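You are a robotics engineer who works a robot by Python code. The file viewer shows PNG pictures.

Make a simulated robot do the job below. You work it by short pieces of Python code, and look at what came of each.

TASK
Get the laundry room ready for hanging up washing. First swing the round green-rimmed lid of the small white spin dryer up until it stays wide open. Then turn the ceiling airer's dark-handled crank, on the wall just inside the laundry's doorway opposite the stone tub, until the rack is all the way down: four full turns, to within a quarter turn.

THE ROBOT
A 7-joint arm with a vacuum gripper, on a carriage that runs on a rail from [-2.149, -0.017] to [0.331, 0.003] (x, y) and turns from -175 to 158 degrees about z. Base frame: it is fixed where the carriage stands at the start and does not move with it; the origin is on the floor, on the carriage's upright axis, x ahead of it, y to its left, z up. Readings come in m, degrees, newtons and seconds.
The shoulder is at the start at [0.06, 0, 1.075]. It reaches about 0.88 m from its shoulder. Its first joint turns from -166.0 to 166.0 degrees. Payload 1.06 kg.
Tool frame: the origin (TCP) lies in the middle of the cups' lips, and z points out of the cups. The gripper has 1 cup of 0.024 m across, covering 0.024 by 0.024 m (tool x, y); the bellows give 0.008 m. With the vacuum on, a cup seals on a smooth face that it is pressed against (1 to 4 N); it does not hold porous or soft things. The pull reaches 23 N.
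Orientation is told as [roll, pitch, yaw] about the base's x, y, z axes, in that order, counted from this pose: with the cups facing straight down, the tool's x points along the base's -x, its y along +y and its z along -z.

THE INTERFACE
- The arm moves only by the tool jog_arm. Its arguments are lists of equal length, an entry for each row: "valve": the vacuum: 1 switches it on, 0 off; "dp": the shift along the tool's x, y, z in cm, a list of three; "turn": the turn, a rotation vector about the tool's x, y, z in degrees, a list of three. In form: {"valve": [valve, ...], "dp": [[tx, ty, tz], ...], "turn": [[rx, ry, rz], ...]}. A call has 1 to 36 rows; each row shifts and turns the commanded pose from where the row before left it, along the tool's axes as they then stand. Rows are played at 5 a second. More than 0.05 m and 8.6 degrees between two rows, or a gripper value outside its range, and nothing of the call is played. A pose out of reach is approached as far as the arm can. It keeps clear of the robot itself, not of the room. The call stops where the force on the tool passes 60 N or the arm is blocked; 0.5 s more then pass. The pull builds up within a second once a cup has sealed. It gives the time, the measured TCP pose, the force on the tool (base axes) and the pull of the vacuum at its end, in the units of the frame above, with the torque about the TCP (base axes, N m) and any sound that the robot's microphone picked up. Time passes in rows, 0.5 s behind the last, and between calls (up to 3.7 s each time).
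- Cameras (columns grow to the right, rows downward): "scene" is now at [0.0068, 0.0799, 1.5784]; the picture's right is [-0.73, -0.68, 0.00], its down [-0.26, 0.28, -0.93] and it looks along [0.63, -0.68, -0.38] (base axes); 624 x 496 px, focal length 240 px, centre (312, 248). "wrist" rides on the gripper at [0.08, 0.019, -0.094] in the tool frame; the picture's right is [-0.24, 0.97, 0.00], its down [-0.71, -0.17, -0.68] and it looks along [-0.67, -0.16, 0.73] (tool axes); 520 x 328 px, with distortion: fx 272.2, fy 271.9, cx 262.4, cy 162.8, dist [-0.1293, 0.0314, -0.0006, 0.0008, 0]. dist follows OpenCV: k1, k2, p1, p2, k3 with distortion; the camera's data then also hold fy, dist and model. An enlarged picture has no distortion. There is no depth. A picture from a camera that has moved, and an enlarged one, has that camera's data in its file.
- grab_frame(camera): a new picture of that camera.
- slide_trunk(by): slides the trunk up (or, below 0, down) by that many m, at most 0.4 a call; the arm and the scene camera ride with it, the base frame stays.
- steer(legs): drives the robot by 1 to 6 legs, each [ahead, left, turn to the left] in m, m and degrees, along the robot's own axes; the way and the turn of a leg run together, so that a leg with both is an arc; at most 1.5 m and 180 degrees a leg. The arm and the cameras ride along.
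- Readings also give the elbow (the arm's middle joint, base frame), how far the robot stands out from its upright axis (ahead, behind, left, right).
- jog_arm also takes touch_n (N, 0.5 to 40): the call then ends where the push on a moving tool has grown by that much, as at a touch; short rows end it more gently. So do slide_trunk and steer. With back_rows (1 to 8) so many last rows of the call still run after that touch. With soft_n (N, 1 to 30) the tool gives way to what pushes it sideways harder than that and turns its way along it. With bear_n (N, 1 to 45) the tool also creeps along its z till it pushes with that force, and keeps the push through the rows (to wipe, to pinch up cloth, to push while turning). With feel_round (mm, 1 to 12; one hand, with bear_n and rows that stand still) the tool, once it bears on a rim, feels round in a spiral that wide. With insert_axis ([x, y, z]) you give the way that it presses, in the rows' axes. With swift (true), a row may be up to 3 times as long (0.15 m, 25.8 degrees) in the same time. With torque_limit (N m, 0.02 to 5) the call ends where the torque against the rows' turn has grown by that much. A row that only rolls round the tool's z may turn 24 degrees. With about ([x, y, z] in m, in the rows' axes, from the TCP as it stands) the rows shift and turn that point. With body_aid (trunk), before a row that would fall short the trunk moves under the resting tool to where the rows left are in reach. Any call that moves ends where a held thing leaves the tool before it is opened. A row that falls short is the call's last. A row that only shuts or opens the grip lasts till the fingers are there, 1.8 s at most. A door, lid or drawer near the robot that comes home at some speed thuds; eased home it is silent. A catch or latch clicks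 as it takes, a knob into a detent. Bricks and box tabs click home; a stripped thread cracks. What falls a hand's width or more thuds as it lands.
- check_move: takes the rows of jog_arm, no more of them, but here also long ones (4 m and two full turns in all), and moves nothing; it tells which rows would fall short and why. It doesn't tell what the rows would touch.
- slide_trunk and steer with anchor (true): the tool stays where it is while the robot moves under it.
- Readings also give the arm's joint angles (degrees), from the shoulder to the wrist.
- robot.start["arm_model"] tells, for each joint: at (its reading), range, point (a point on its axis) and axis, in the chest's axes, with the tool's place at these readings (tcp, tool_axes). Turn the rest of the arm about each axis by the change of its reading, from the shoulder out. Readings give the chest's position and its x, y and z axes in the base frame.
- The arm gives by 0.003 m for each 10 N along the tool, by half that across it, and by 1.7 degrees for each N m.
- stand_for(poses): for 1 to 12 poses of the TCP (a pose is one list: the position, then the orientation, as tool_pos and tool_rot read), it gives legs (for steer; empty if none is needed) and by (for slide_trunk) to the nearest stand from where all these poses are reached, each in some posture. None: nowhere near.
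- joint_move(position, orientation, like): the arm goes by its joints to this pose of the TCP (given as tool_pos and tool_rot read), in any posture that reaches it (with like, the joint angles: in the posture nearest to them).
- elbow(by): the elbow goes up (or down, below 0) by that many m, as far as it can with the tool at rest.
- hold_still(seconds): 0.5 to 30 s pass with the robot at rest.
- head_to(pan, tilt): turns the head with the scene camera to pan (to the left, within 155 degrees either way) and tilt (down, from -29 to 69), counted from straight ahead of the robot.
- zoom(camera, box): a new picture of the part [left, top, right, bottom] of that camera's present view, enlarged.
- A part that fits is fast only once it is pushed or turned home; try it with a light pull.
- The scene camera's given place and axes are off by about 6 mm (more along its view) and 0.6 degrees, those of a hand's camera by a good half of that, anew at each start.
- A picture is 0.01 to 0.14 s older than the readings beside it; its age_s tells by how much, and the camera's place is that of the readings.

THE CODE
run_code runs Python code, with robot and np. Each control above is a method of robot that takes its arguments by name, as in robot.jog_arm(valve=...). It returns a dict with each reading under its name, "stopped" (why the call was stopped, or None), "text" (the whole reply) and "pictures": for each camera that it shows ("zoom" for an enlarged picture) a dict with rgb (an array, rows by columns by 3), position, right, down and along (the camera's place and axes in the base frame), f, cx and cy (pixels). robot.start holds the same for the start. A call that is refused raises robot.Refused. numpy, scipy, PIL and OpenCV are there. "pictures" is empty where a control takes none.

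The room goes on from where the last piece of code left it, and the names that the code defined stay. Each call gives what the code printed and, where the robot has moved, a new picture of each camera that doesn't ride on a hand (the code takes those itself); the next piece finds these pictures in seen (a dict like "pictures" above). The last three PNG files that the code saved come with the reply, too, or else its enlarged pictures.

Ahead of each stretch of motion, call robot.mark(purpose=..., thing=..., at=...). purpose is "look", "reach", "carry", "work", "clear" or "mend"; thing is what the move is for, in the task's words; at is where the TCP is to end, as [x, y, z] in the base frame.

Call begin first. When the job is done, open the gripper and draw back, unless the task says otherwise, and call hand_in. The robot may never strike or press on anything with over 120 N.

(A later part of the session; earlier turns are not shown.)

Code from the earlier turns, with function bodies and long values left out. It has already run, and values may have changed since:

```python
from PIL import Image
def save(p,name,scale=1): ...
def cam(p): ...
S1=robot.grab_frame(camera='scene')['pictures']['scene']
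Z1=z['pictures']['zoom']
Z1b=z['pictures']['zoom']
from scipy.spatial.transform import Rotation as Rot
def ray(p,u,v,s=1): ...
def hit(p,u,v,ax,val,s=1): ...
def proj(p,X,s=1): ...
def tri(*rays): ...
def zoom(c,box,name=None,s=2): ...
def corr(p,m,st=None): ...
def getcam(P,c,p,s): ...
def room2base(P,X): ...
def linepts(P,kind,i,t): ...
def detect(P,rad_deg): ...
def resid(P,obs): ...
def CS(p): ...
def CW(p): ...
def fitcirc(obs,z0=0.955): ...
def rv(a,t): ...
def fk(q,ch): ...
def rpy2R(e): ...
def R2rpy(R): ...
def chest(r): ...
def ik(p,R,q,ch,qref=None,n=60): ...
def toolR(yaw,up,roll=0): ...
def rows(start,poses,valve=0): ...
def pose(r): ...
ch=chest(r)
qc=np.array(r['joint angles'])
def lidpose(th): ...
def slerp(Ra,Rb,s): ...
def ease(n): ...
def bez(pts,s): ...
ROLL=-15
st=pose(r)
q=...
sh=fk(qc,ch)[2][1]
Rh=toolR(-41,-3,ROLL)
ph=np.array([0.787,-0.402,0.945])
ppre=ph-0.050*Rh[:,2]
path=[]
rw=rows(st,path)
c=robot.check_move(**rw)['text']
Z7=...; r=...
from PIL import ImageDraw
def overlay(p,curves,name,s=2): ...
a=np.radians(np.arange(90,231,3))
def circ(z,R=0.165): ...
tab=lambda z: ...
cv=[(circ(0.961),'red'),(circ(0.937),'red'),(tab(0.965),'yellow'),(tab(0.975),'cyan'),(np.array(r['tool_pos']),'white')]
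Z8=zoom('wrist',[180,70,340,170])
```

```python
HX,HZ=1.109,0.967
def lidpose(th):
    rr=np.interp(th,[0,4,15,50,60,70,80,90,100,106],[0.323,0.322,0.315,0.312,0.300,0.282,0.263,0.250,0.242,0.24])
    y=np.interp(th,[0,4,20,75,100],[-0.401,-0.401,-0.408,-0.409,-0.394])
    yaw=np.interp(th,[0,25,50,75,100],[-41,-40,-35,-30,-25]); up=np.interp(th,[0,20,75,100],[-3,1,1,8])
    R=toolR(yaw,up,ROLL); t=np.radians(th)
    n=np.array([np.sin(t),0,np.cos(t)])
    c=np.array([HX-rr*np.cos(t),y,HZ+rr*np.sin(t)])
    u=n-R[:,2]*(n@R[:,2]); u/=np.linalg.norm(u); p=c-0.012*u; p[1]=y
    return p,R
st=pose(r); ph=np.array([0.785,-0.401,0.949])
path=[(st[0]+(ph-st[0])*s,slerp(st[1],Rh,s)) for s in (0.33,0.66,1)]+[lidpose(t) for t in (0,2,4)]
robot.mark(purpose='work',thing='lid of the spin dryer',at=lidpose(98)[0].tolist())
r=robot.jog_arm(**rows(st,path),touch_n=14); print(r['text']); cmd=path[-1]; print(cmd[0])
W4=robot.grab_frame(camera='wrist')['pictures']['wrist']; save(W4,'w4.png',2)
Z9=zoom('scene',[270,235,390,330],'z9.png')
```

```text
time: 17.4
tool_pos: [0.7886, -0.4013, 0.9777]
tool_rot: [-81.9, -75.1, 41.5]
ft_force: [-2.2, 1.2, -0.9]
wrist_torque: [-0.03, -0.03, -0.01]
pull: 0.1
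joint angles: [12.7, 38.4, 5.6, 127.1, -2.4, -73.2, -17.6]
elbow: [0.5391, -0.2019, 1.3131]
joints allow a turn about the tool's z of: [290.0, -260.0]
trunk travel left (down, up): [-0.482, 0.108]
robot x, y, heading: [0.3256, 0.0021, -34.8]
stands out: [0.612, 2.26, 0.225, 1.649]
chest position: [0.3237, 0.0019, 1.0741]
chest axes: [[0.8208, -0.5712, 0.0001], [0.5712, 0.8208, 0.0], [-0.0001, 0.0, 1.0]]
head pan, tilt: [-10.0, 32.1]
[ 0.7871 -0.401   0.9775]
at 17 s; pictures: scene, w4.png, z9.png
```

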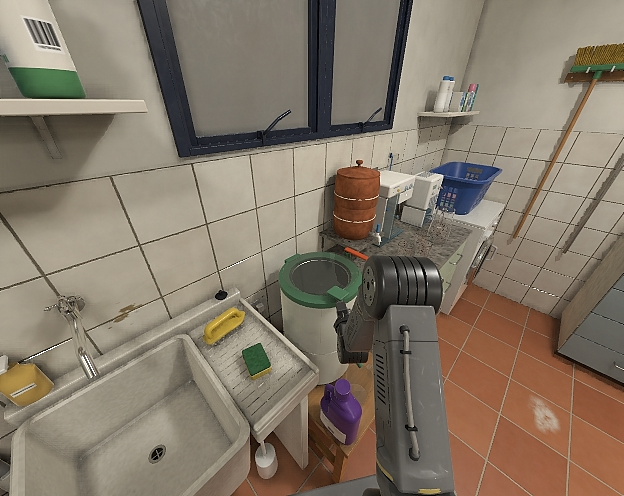

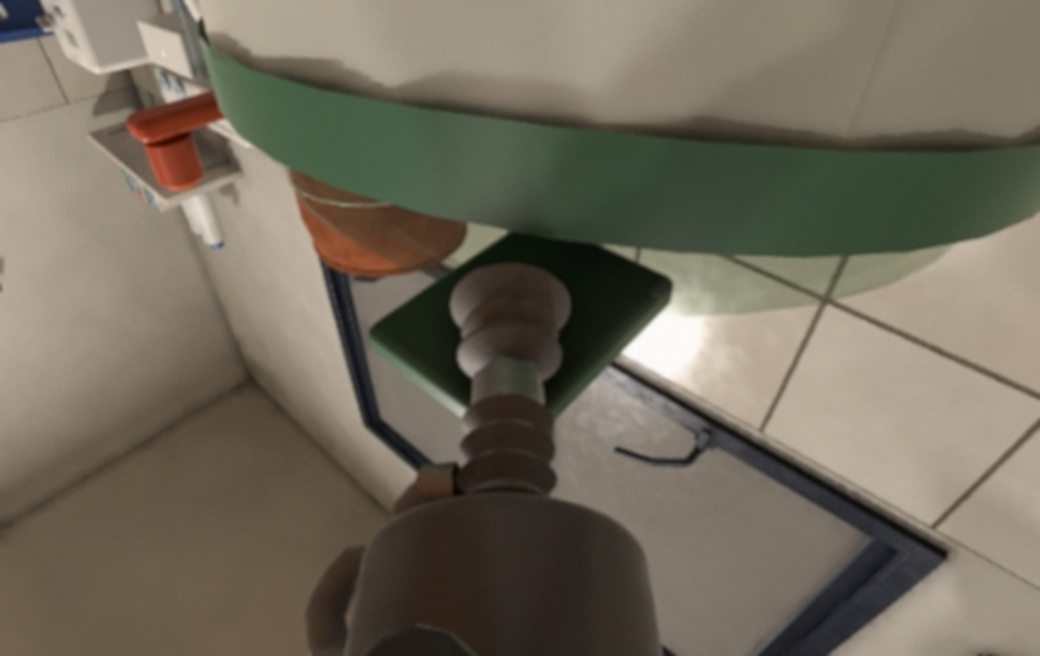

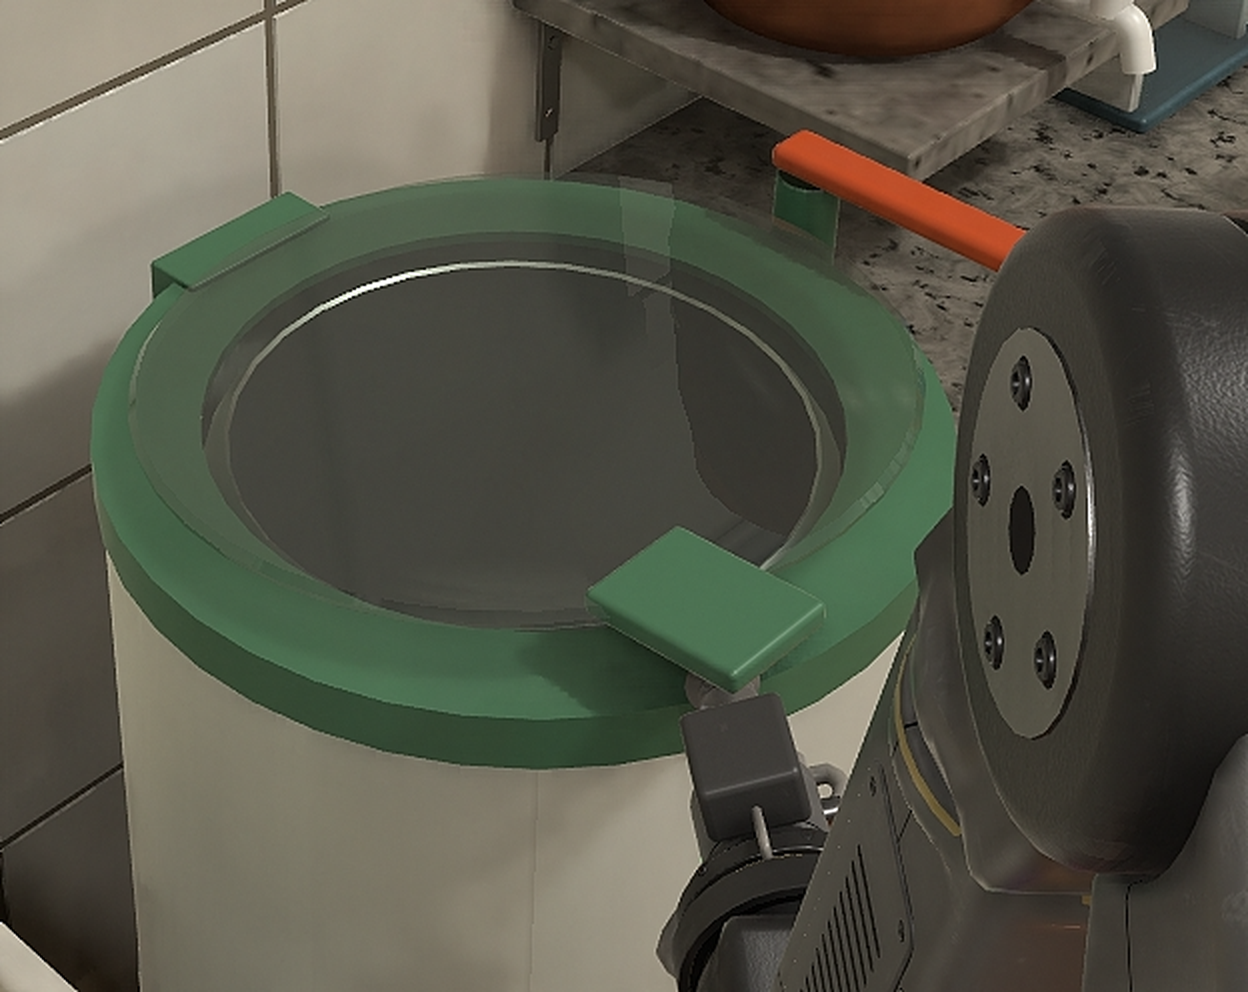

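```python
st=pose(r)
ths=[6,9.5,14,19,24,29,34,39,44,49,54,59,63.5,68,72,76,79.5,82.5,85,86.5]
path=[lidpose(t) for t in ths]; rw=rows(st,path)
c=robot.check_move(**rows(st,path+[lidpose(t) for t in (90,94,98,101)]))['text']; print(c)
if c=='every row is in reach':
    r=robot.jog_arm(**rw); print(r['text']); cmd=path[-1]; print(cmd[0])
    W5=robot.grab_frame(camera='wrist')['pictures']['wrist']; save(W5,'w5.png',2)
    Z10=zoom('scene',[230,150,420,310],'z10.png')
```

```text
every row is in reach
time: 21.8
tool_pos: [1.0858, -0.4004, 1.2194]
tool_rot: [-105.3, -74.2, 76.9]
ft_force: [0.8, 0.5, 0.8]
wrist_torque: [0.03, -0.01, 0.0]
pull: 0.0
joint angles: [-2.9, 46.0, 8.7, 62.5, 3.7, -22.5, -25.0]
elbow: [0.6014, -0.1648, 1.2808]
joints allow a turn about the tool's z of: [340.0, -310.0]
trunk travel left (down, up): [-0.482, 0.108]
robot x, y, heading: [0.3256, 0.0021, -34.8]
stands out: [0.858, 2.26, 0.225, 1.649]
chest position: [0.3239, 0.002, 1.0741]
chest axes: [[0.8208, -0.5712, 0.0], [0.5712, 0.8208, -0.0001], [0.0, 0.0001, 1.0]]
head pan, tilt: [-10.0, 32.1]
[ 1.0879 -0.4021  1.2212]
at 22 s; pictures: scene, w5.png, z10.png
```

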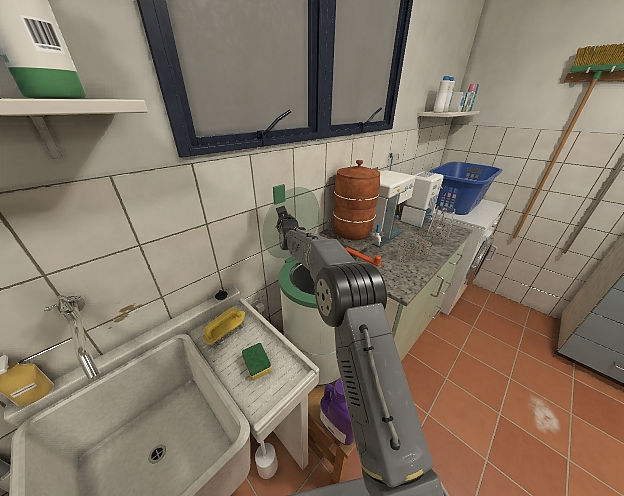

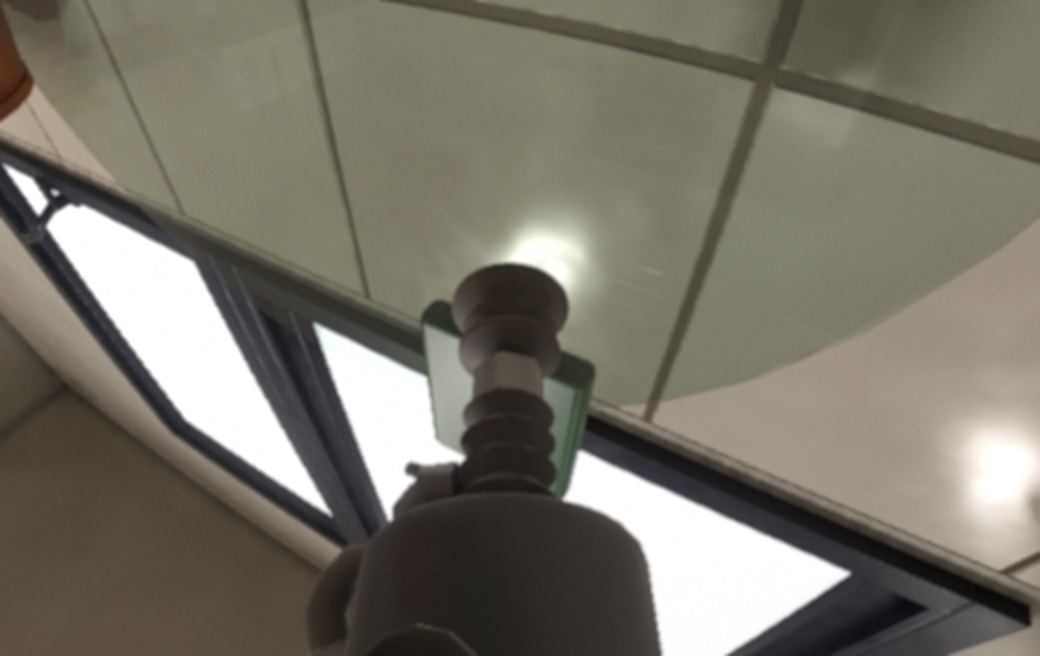

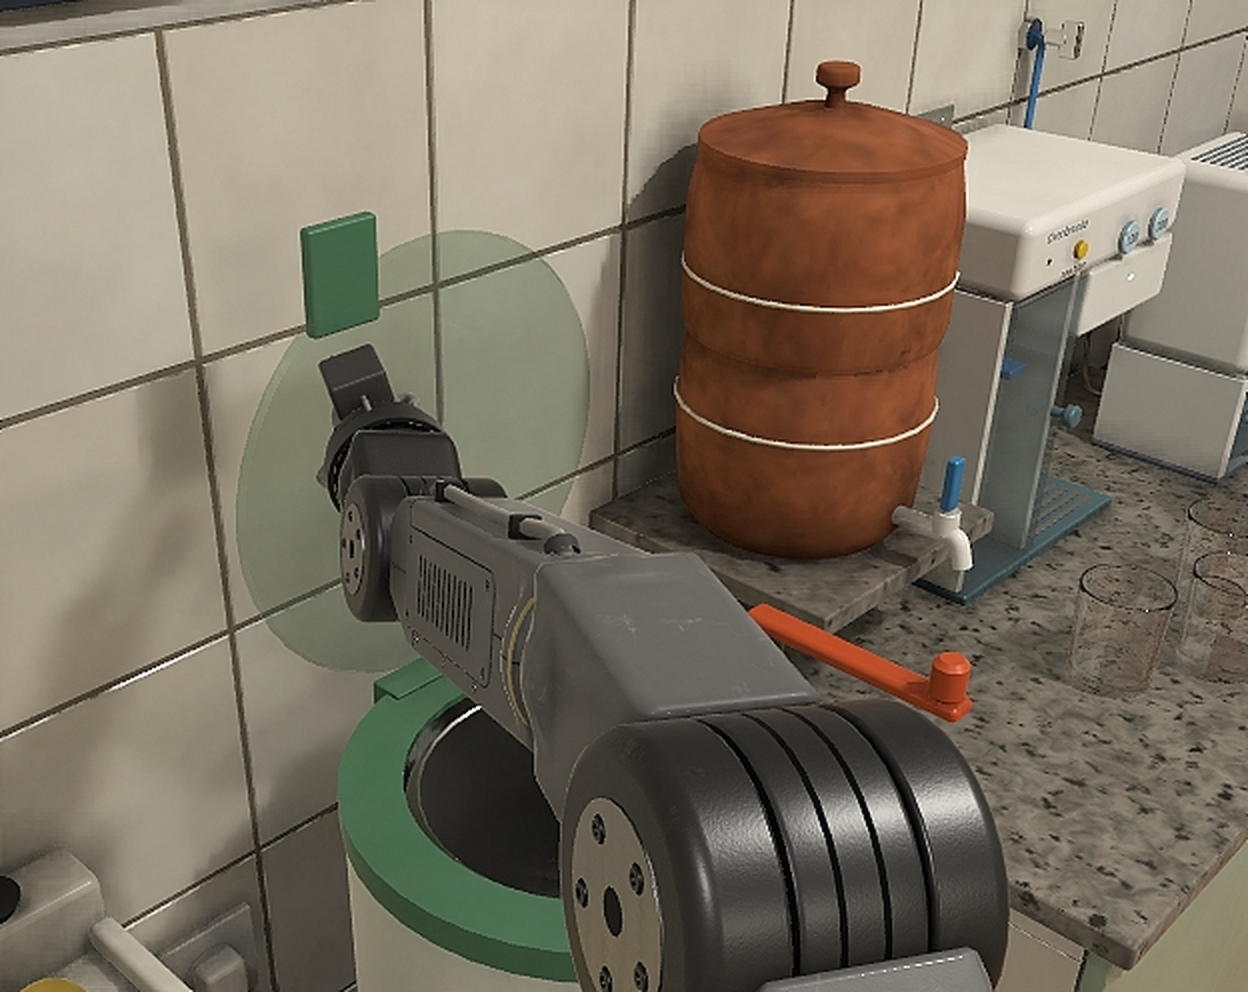

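```python
def lidang(p,uv,y=-0.385):
    X=hit(CS(p),*uv,1,y,2); return X,np.degrees(np.arctan2(X[2]-HZ,HX-X[0]))
print(lidang(Z10,(309,230)),lidang(Z10,(314,339)))
st=pose(r); path=[lidpose(t) for t in (88.5,90.5,92.5,94.5,96.5)]
r=robot.jog_arm(**rows(st,path),touch_n=4); print(r['text']); cmd=path[-1]; print(cmd[0])
W6=robot.grab_frame(camera='wrist')['pictures']['wrist']; save(W6,'w6.png',2)
Z11=zoom('scene',[230,150,420,310],'z11.png')
```

```text
(array([ 1.092 , -0.385 ,  1.3055]), np.float64(87.12173921828365)) (array([ 1.0953, -0.385 ,  1.2408]), np.float64(87.12815150819594))
time: 24.1
tool_pos: [1.1331, -0.3971, 1.2162]
tool_rot: [-116.4, -73.6, 89.6]
ft_force: [-0.7, 0.3, 0.5]
wrist_torque: [-0.01, 0.02, -0.03]
pull: 0.0
joint angles: [-5.4, 57.2, 9.6, 44.6, 1.9, -18.8, -24.8]
elbow: [0.6344, -0.1753, 1.2253]
joints allow a turn about the tool's z of: [340.0, -310.0]
trunk travel left (down, up): [-0.482, 0.108]
robot x, y, heading: [0.3256, 0.0021, -34.8]
stands out: [0.895, 2.26, 0.225, 1.649]
chest position: [0.3239, 0.0018, 1.0741]
chest axes: [[0.8208, -0.5712, -0.0001], [0.5712, 0.8208, 0.0], [0.0001, 0.0, 1.0]]
head pan, tilt: [-10.0, 32.1]
[ 1.1315 -0.3961  1.2157]
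at 24 s; pictures: scene, w6.png, z11.png
```

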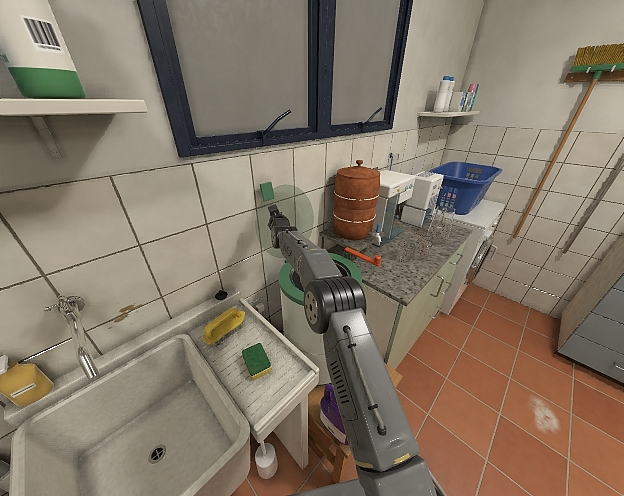

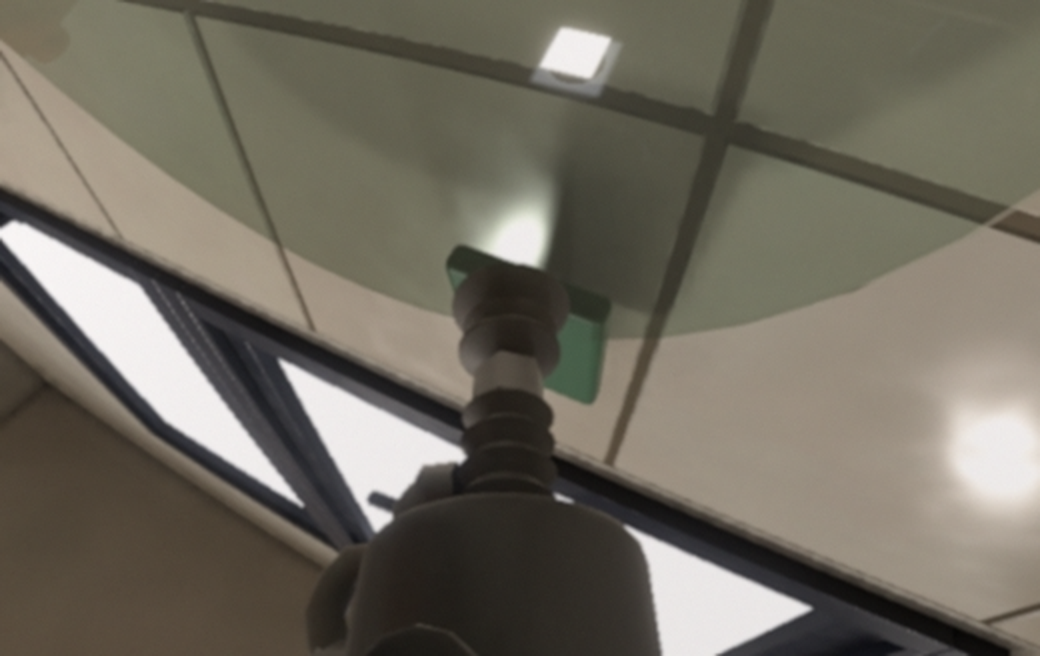

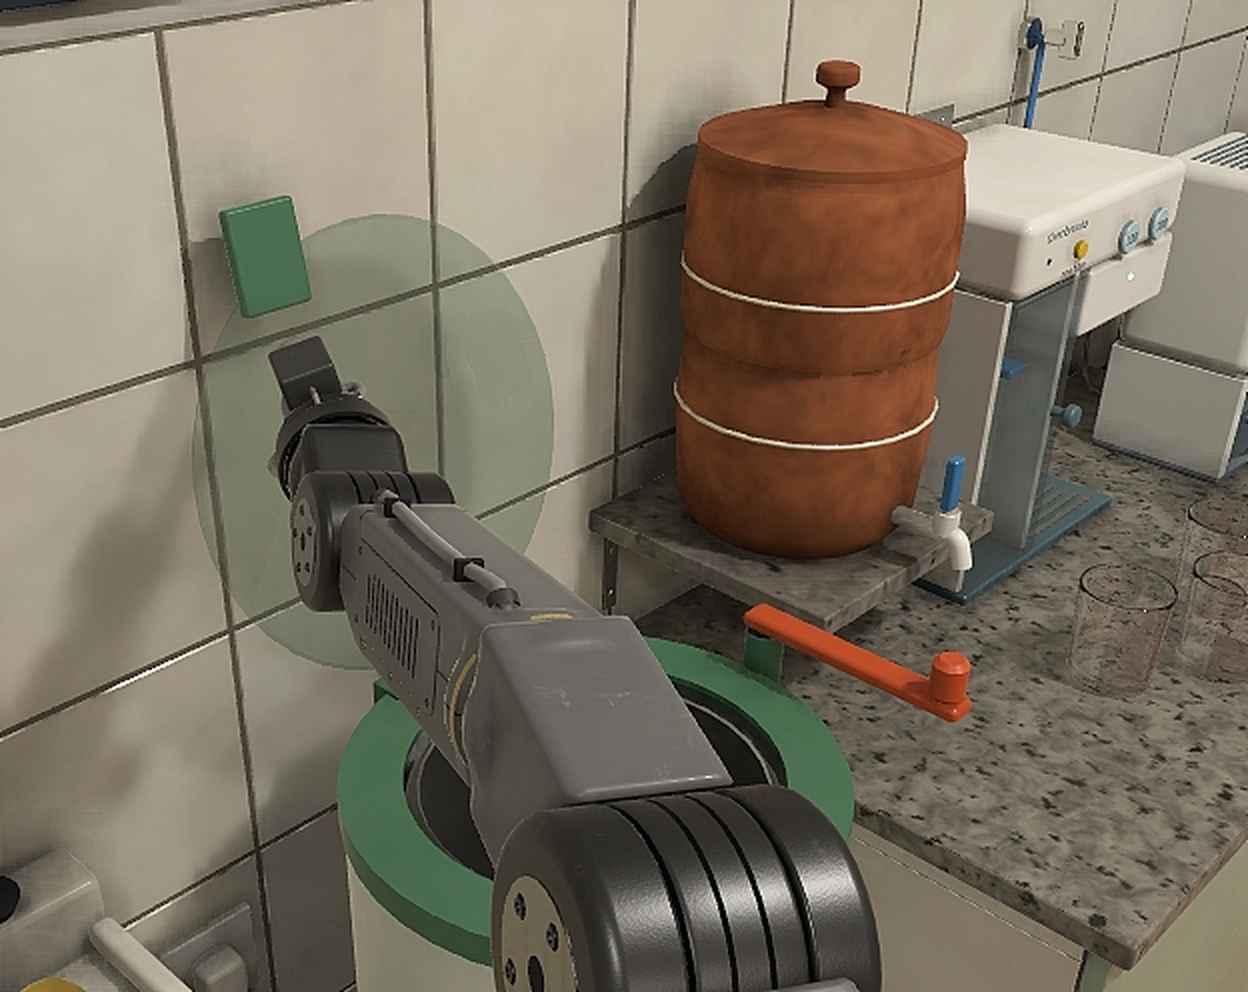

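```python
print(lidang(Z11,(226,211)),lidang(Z11,(248,319)))
Z12=zoom('scene',[230,150,420,310],'z12.png')
Z1c=CS(Z1); Z1bc=CS(Z1b); S1c=CS(S1)
for uv in [(982,630),(772,755),(515,912),(388,990)]: print(uv,hit(Z1bc,*uv,2,0,2))
xw=hit(Z1bc,388,990,2,0,2)[0]
for uv in [(385,185),(655,148),(398,620)]: print('box back',hit(Z1c,*uv,0,xw,2))
for dx in [0.04,0.05,0.06]: print(dx,[hit(Z1c,*uv,0,xw+dx,2) for uv in [(412,235),(708,195),(430,678),(722,620)]])
for dx in [0.06,0.08,0.1]: print('hub',dx,hit(Z1c,592,482,0,xw+dx,2),hit(Z1c,607,757,0,xw+dx,2))
for dx in [0.12,0.14,0.16]: print('tip',dx,hit(Z1c,665,840,0,xw+dx,2))
print('door edge',hit(S1c,375,560,0,xw,2),hit(S1c,337,73,0,xw,2))
```

```text
(array([ 1.1724, -0.385 ,  1.2989]), np.float64(100.81017805613916)) (array([ 1.1608, -0.385 ,  1.2353]), np.float64(100.93822973201252))
(982, 630) [-1.2537  1.2098  0.    ]
(772, 755) [-1.2545  0.9135  0.    ]
(515, 912) [-1.2519  0.6119  0.    ]
(388, 990) [-1.2505  0.4834 -0.    ]
box back [-1.2505  0.3987  1.2757]
box back [-1.2505  0.4883  1.2758]
box back [-1.2505  0.3952  1.1238]
0.04 [array([-1.2105,  0.3989,  1.2696]), array([-1.2105,  0.4949,  1.2687]), array([-1.2105,  0.3971,  1.1187]), array([-1.2105,  0.4942,  1.1177])]
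0.05 [array([-1.2005,  0.397 ,  1.2726]), array([-1.2005,  0.4921,  1.2717]), array([-1.2005,  0.3953,  1.1232]), array([-1.2005,  0.4914,  1.1221])]
0.06 [array([-1.1905,  0.3952,  1.2757]), array([-1.1905,  0.4893,  1.2748]), array([-1.1905,  0.3934,  1.1276]), array([-1.1905,  0.4886,  1.1266])]
hub 0.06 [-1.1905  0.4476  1.1835] [-1.1905  0.4485  1.0871]
hub 0.08 [-1.1705  0.4428  1.1914] [-1.1705  0.4437  1.0968]
hub 0.1 [-1.1505  0.4381  1.1992] [-1.1505  0.4389  1.1065]
tip 0.12 [-1.1305  0.4511  1.0839]
tip 0.14 [-1.1105  0.446   1.0943]
tip 0.16 [-1.0905  0.4409  1.1047]
door edge [-1.2505  0.2365  1.2926] [-1.2505  0.2406  2.2015]
at 24 s; pictures: z12.png
```

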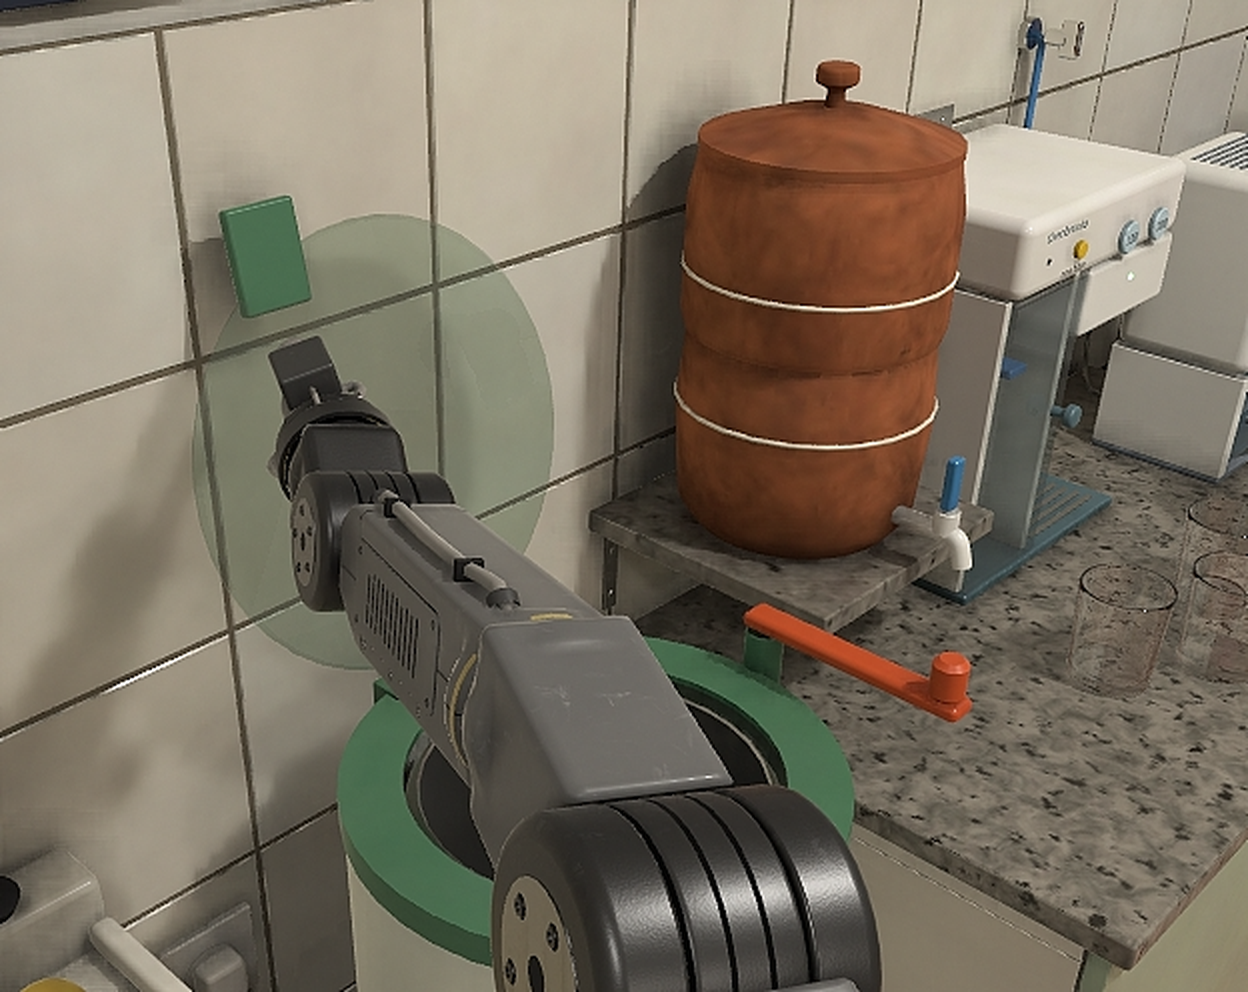

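```python
ch=chest(r); qc=np.array(r['joint angles']); st=pose(r)
h=np.radians(ch[3]); pret=np.array([ch[0]+0.62*np.cos(h),ch[1]+0.62*np.sin(h),1.115]); Rret=toolR(ch[3]+45,0,ROLL)
path=[(bez([st[0],[0.95,-0.36,1.2],pret],s),slerp(st[1],Rret,s)) for s in ease(11)]
q=qc
for p,R in path:
    q,e=ik(p,R,q,ch); print(p,np.round(q),round(e,4),'cam',p+R@[0.11,0.02,-0.085])
rw=rows(st,path); print(np.linalg.norm(rw['dp'],axis=1).max(),np.linalg.norm(rw['turn'],axis=1).max(),robot.check_move(**rw)['text'])
ch2=[-0.56,-0.004,1.074,135]
print(fk(q,ch2)[0])
for a_ in range(0,721,45):
    t=np.radians(a_); p=np.array([-1.135,0.443-0.097*np.sin(t),1.19-0.097*np.cos(t)])
    q,e=ik(p,toolR(180,0,ROLL),q,ch2); print(a_,np.round(q),round(e,4),fk(q,ch2)[2][3])
```

```text
[ 1.1246 -0.3954  1.2154] [ -4.  55.  11.  49.  -1. -20. -23.] 0.0 cam [ 1.0568 -0.3735  1.0944]
[ 1.1017 -0.3909  1.2129] [  0.  50.  15.  59.  -9. -24. -18.] 0.0 cam [ 1.0321 -0.3716  1.0924]
[ 1.0684 -0.3845  1.208 ] [  7.  44.  20.  71. -18. -29. -12.] 0.0 cam [ 0.9964 -0.3694  1.0884]
[ 1.029  -0.3775  1.2002] [ 14.  39.  24.  82. -29. -33.  -5.] 0.0 cam [ 0.9542 -0.3675  1.0818]
[ 0.9872 -0.3705  1.1894] [ 21.  35.  27.  91. -39. -38.   3.] 0.0 cam [ 0.9099 -0.3667  1.0722]
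[ 0.9464 -0.3645  1.1756] [ 27.  32.  29.  99. -49. -43.   9.] 0.0 cam [ 0.867  -0.3671  1.0598]
[ 0.9092 -0.3596  1.1599] [ 32.  30.  29. 104. -58. -49.  14.] 0.0 cam [ 0.8284 -0.3687  1.0454]
[ 0.8778 -0.3561  1.1437] [ 36.  29.  28. 108. -65. -55.  17.] 0.0 cam [ 0.7961 -0.371   1.0305]
[ 0.8537 -0.3539  1.1293] [ 38.  29.  27. 110. -71. -59.  19.] 0.0 cam [ 0.7717 -0.3736  1.017 ]
[ 0.8383 -0.3527  1.1189] [ 40.  30.  26. 111. -74. -62.  20.] 0.0 cam [ 0.7562 -0.3756  1.0073]
[ 0.8328 -0.3523  1.115 ] [ 40.  30.  26. 111. -76. -63.  20.] 0.0 cam [ 0.7508 -0.3764  1.0036]
4.374596246254658 4.991771082499056 every row is in reach
[-0.9984  0.4344  1.1149]
0 [ 26.  44.  29.  92. -71. -49.  18.] 0.0 [-0.7014  0.274   1.2882]
45 [ 26.  35.  33. 104. -61. -48.  11.] 0.0 [-0.6911  0.2358  1.3276]
90 [ 27.  25.  36. 106. -61. -44.  19.] 0.0 [-0.6747  0.1911  1.3615]
135 [ 29.  23.  36.  96. -73. -41.  36.] 0.0 [-0.6664  0.182   1.368 ]
180 [ 29.  30.  33.  80. -89. -42.  51.] 0.0 [-0.6766  0.2172  1.3455]
225 [ 27.  41.  30.  67. -96. -45.  57.] 0.0 [-0.6956  0.2626  1.3025]
270 [ 27.  49.  30.  64. -95. -47.  50.] 0.0 [-0.7028  0.2918  1.266 ]
315 [ 30.  51.  33.  76. -88. -46.  34.] 0.0 [-0.6937  0.301   1.2581]
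360 [ 33.  47.  39.  92. -75. -44.  16.] 0.0 [-0.6814  0.291   1.2768]
405 [ 34.  39.  43. 104. -63. -43.   8.] 0.0 [-0.6716  0.2568  1.3162]
450 [ 36.  29.  47. 106. -62. -40.  15.] 0.0 [-0.6582  0.2123  1.353 ]
495 [ 38.  26.  49.  96. -76. -36.  34.] 0.0 [-0.6504  0.2021  1.3605]
540 [ 36.  33.  45.  80. -94. -37.  52.] 0.0 [-0.6615  0.2339  1.3376]
585 [  32.   43.   40.   67. -103.  -41.   58.] 0.0 [-0.682   0.2752  1.2948]
630 [  32.   52.   39.   64. -103.  -43.   51.] 0.0 [-0.6882  0.3037  1.2569]
675 [ 36.  55.  44.  76. -95. -40.  34.] 0.0 [-0.674   0.3165  1.2436]
720 [ 40.  53.  51.  92. -81. -37.  13.] 0.0 [-0.6543  0.3145  1.2536]
at 24 s; pictures: scene
```

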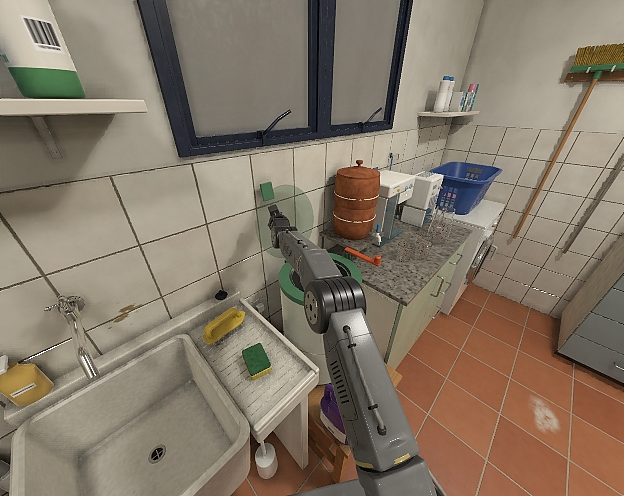

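```python
robot.mark(purpose='clear',thing='lid of the spin dryer',at=pret.tolist())
r=robot.jog_arm(**rw); print(r['text']); cmd=path[-1]
Z13=zoom('scene',[230,150,420,310],'z13.png')
robot.mark(purpose='look',thing='rack of the ceiling airer',at=r['tool_pos'])
r=robot.head_to(pan=-120,tilt=-25)
S3=robot.grab_frame(camera='scene')['pictures']['scene']; print(cam(S3)); save(S3,'s3.png',2)
```

```text
time: 26.8
tool_pos: [0.8323, -0.3537, 1.1162]
tool_rot: [-90.6, -75.0, 101.1]
ft_force: [0.1, -0.3, 0.0]
wrist_torque: [0.01, -0.03, 0.04]
pull: 0.0
joint angles: [38.8, 29.8, 24.0, 110.8, -75.8, -64.3, 20.5]
elbow: [0.4391, -0.2159, 1.3441]
joints allow a turn about the tool's z of: [150.0, -190.0]
trunk travel left (down, up): [-0.482, 0.108]
robot x, y, heading: [0.3256, 0.0021, -34.8]
stands out: [0.63, 2.26, 0.225, 1.649]
chest position: [0.3238, 0.0018, 1.0741]
chest axes: [[0.8208, -0.5712, 0.0], [0.5712, 0.8208, 0.0001], [0.0, -0.0001, 1.0]]
head pan, tilt: [-10.0, 32.1]
{'position': [0.2924, 0.129, 1.6541], 'right': [-0.4261, 0.9047, 0.0], 'down': [-0.3802, -0.1791, -0.9074], 'along': [-0.8209, -0.3867, 0.4203], 'f': 240.4, 'cx': 312.0, 'cy': 248.0, 'age_s': 0.041}
at 29 s; pictures: scene, z13.png, s3.png
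```

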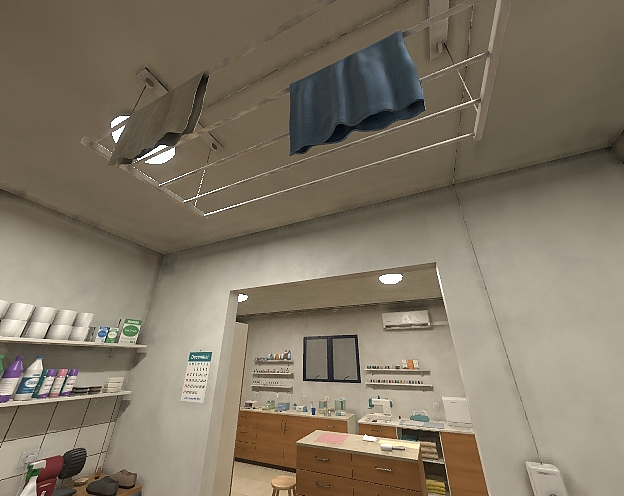

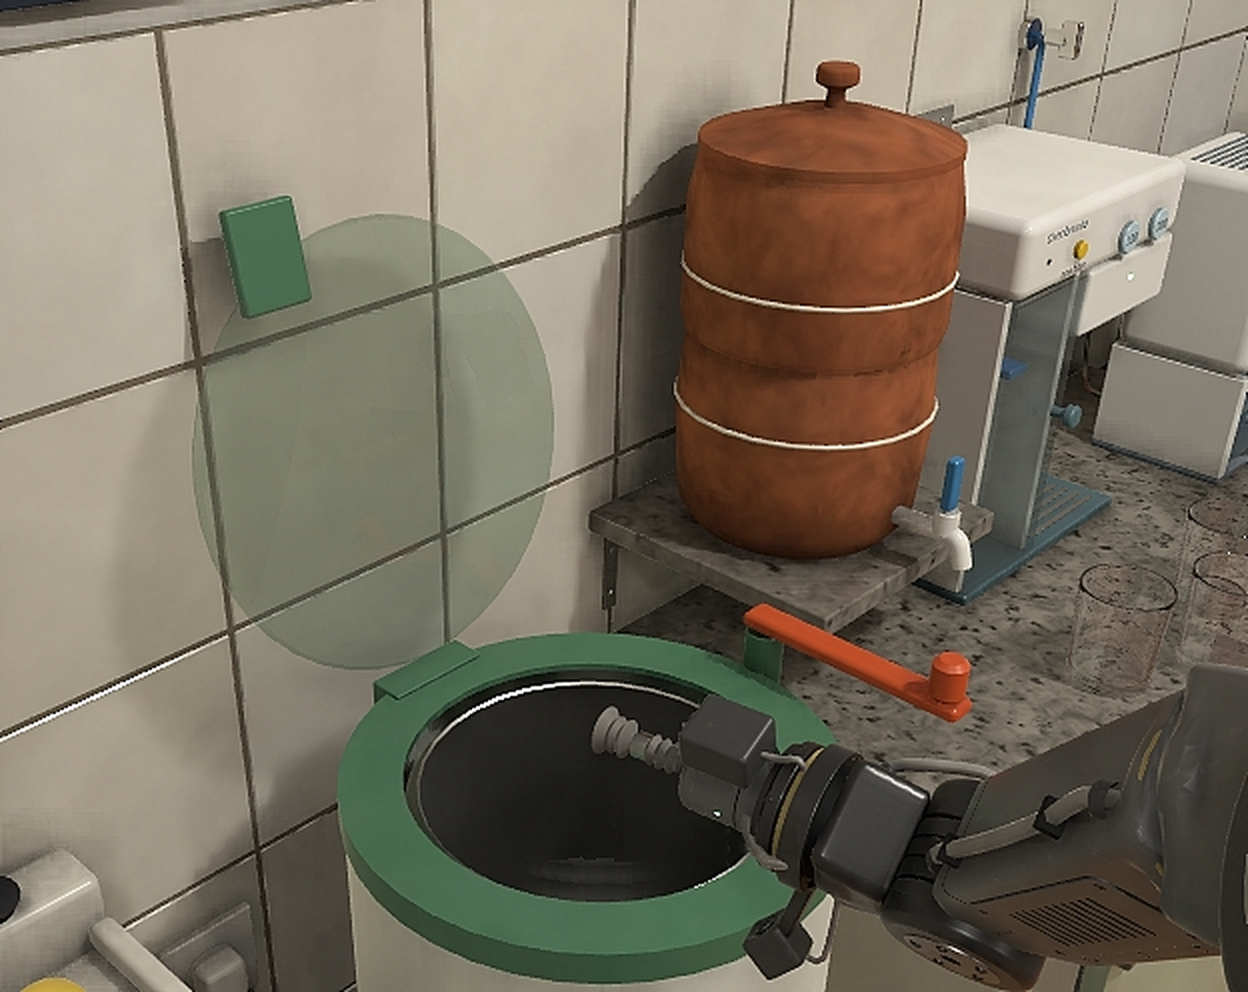

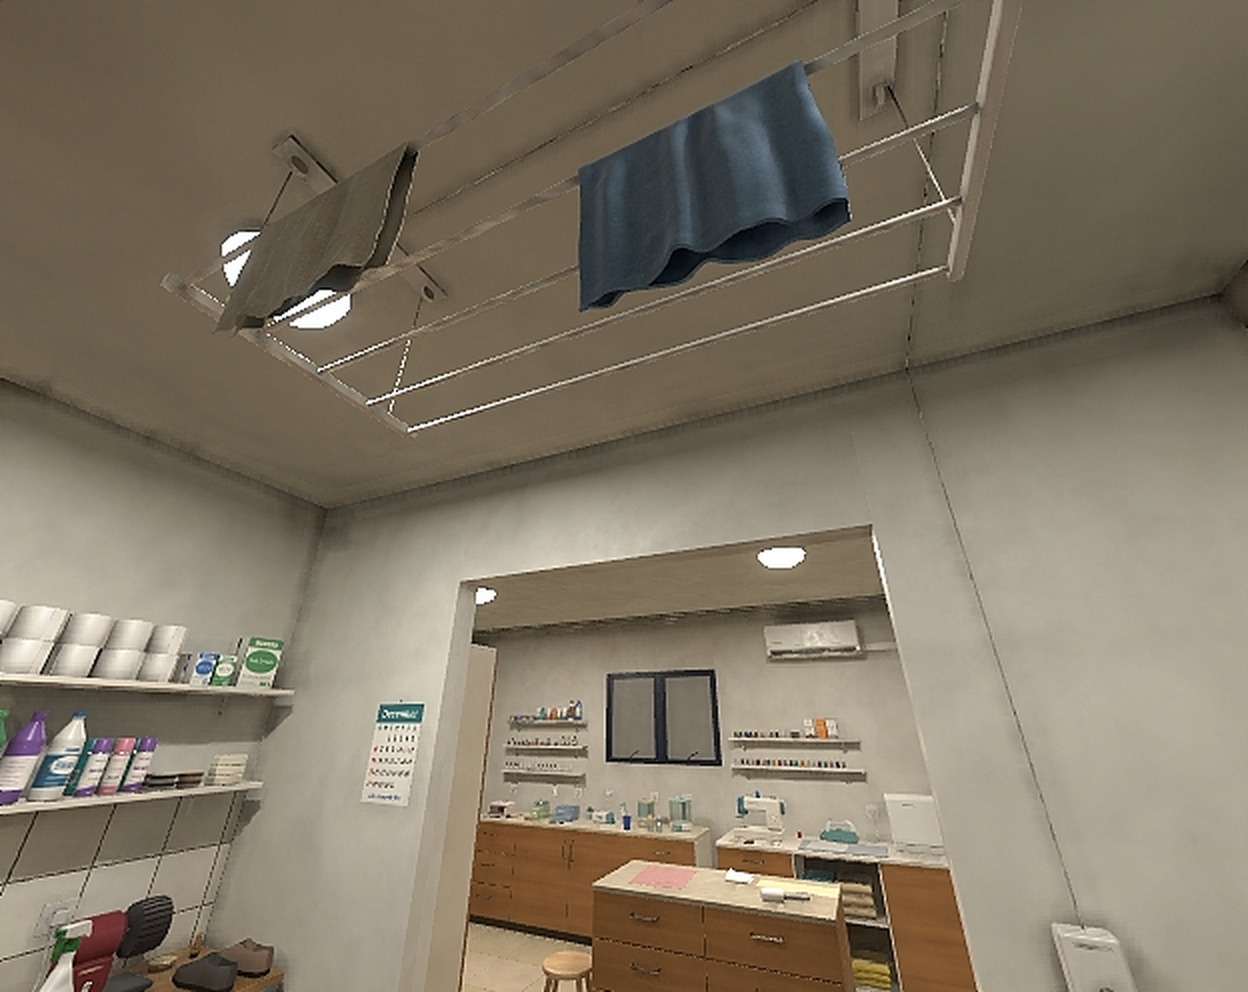

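```python
S3c=CS(S3)
c=hit(S3c,908,365,0,-1.245,2); print('ceiling',c); zc=c[2]+0.01
for uv in [(283,142),(437,300),(878,118),(298,163),(428,292),(883,95)]: print('bar',hit(S3c,*uv,2,zc-0.03,2))
for zr in [2.35,2.4,2.45,2.5,2.55]:
    print(zr,[hit(S3c,*uv,2,zr,2)[:2] for uv in [(168,282),(412,433),(955,278),(578,175),(803,65),(412,148)]])
for zr in [2.4,2.45,2.5]:
    xt=hit(S3c,578,175,2,zr,2)[0]; print('towel bottom',hit(S3c,583,310,0,xt,2),hit(S3c,848,215,0,xt,2))
W7=robot.grab_frame(camera='wrist')['pictures']['wrist']
Z14=zoom('scene',[500,440,580,496],'z14.png')
```

```text
ceiling [-1.245   0.4556  2.7314]
bar [ 0.0667 -0.7392  2.7114]
bar [-0.3686 -0.7526  2.7114]
bar [-0.3905  0.3519  2.7114]
bar [ 0.0278 -0.7509  2.7114]
bar [-0.3375 -0.7547  2.7114]
bar [-0.3527  0.3599  2.7114]
2.35 [array([ 0.0855, -0.8536]), array([-0.4537, -0.843 ]), array([-0.4837,  0.4003]), array([-0.0581, -0.1077]), array([-0.0599,  0.1953]), array([ 0.0664, -0.2933])]
2.4 [array([ 0.0706, -0.9236]), array([-0.507 , -0.9123]), array([-0.5392,  0.4197]), array([-0.0833, -0.1245]), array([-0.0852,  0.2001]), array([ 0.0502, -0.3234])]
2.45 [array([ 0.0557, -0.9937]), array([-0.5603, -0.9816]), array([-0.5947,  0.439 ]), array([-0.1084, -0.1414]), array([-0.1105,  0.2048]), array([ 0.0339, -0.3535])]
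2.5 [array([ 0.0408, -1.0637]), array([-0.6137, -1.0509]), array([-0.6502,  0.4584]), array([-0.1336, -0.1583]), array([-0.1357,  0.2095]), array([ 0.0177, -0.3836])]
2.55 [array([ 0.0259, -1.1338]), array([-0.667 , -1.1202]), array([-0.7057,  0.4778]), array([-0.1587, -0.1751]), array([-0.161 ,  0.2143]), array([ 0.0014, -0.4137])]
towel bottom [-0.0833 -0.1032  2.1134] [-0.0833  0.1992  2.1083]
towel bottom [-0.1084 -0.1187  2.1443] [-0.1084  0.2039  2.1389]
towel bottom [-0.1336 -0.1341  2.1753] [-0.1336  0.2086  2.1695]
at 29 s; pictures: z14.png
```

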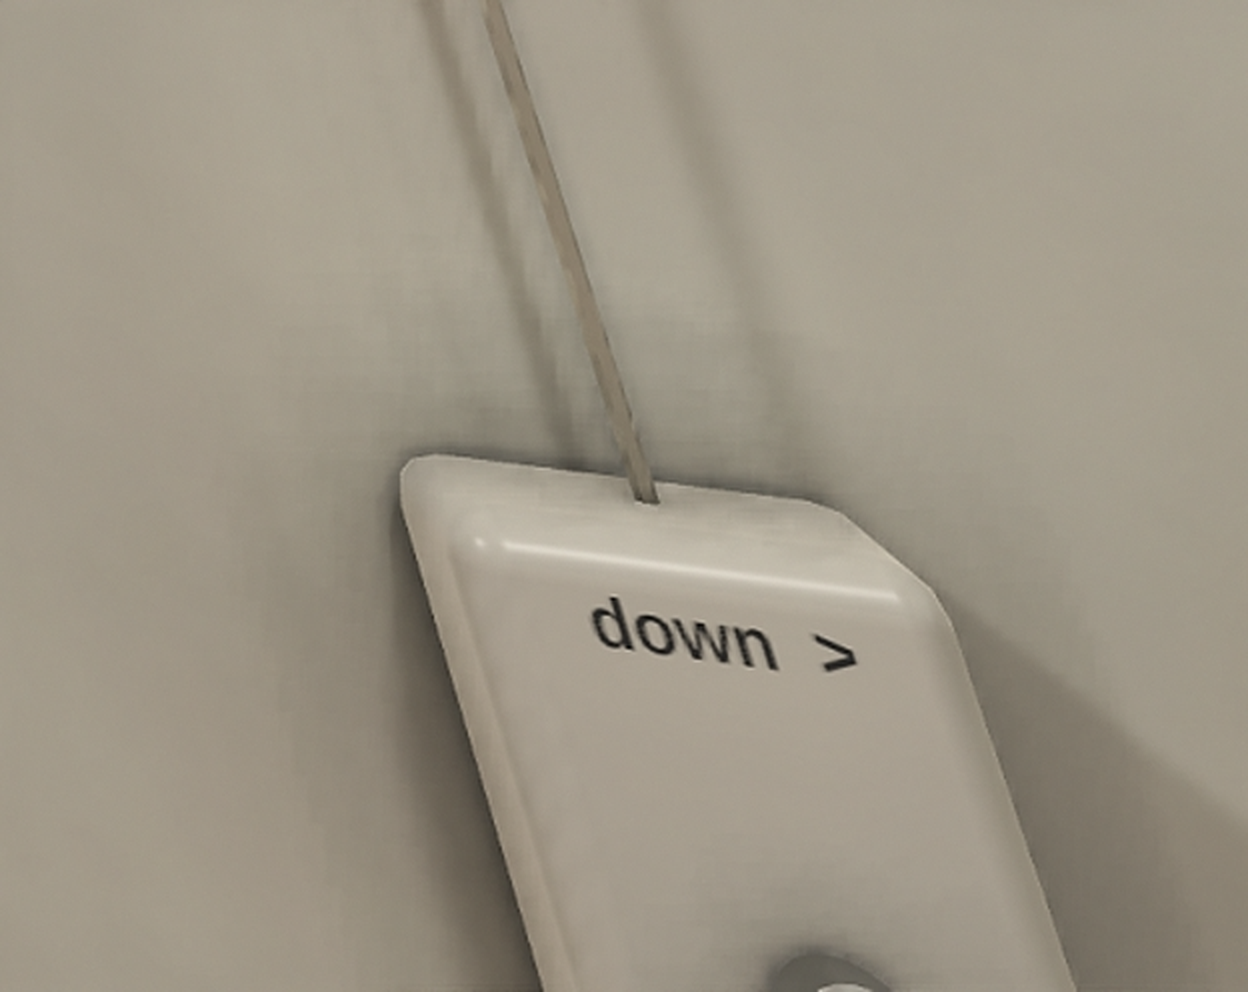

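```python
x,y,hd=r['robot x, y, heading']; h=np.radians(hd); d=np.array([-0.60-x,-0.0045-y])
leg=[float(d@[np.cos(h),np.sin(h)]),float(d@[-np.sin(h),np.cos(h)]),0]
robot.mark(purpose='reach',thing='crank of the ceiling airer',at=[-1.023,0.449,1.115])
r=robot.steer(legs=[leg,[0,0,133-hd]]); print(r['text'])
robot.mark(purpose='look',thing='crank of the ceiling airer',at=r['tool_pos'])
r=robot.head_to(pan=-10,tilt=25); print(r['tool_pos'],r['tool_rot'])
S4=robot.grab_frame(camera='scene')['pictures']['scene']; print(cam(S4)); save(S4,'s4.png',2)
W8=robot.grab_frame(camera='wrist')['pictures']['wrist']; save(W8,'w8.png',2)
```

```text
time: 40.7
tool_pos: [-1.0549, 0.4271, 1.1167]
tool_rot: [-90.7, -75.0, -88.0]
ft_force: [-0.5, 1.0, 0.2]
wrist_torque: [-0.03, 0.03, 0.02]
pull: 0.1
joint angles: [38.8, 29.8, 24.0, 110.7, -75.7, -64.3, 20.6]
elbow: [-0.6911, 0.2274, 1.3447]
trunk travel left (down, up): [-0.482, 0.108]
robot x, y, heading: [-0.61, -0.0038, 135.8]
stands out: [1.335, 0.906, 1.312, 0.892]
chest position: [-0.6096, -0.0053, 1.0752]
chest axes: [[-0.7196, 0.6944, 0.0], [-0.6944, -0.7196, 0.0], [0.0, 0.0, 1.0]]
head pan, tilt: [-119.9, -24.9]
[-1.0546, 0.4274, 1.1167] [-90.7, -75.0, -88.0]
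{'position': [-0.7285, -0.0768, 1.5734], 'right': [0.8087, 0.5883, 0.0], 'down': [0.2479, -0.3408, -0.9069], 'along': [-0.5335, 0.7333, -0.4214], 'f': 240.4, 'cx': 312.0, 'cy': 248.0, 'age_s': 0.046}
at 43 s; pictures: scene, s4.png, w8.png
```

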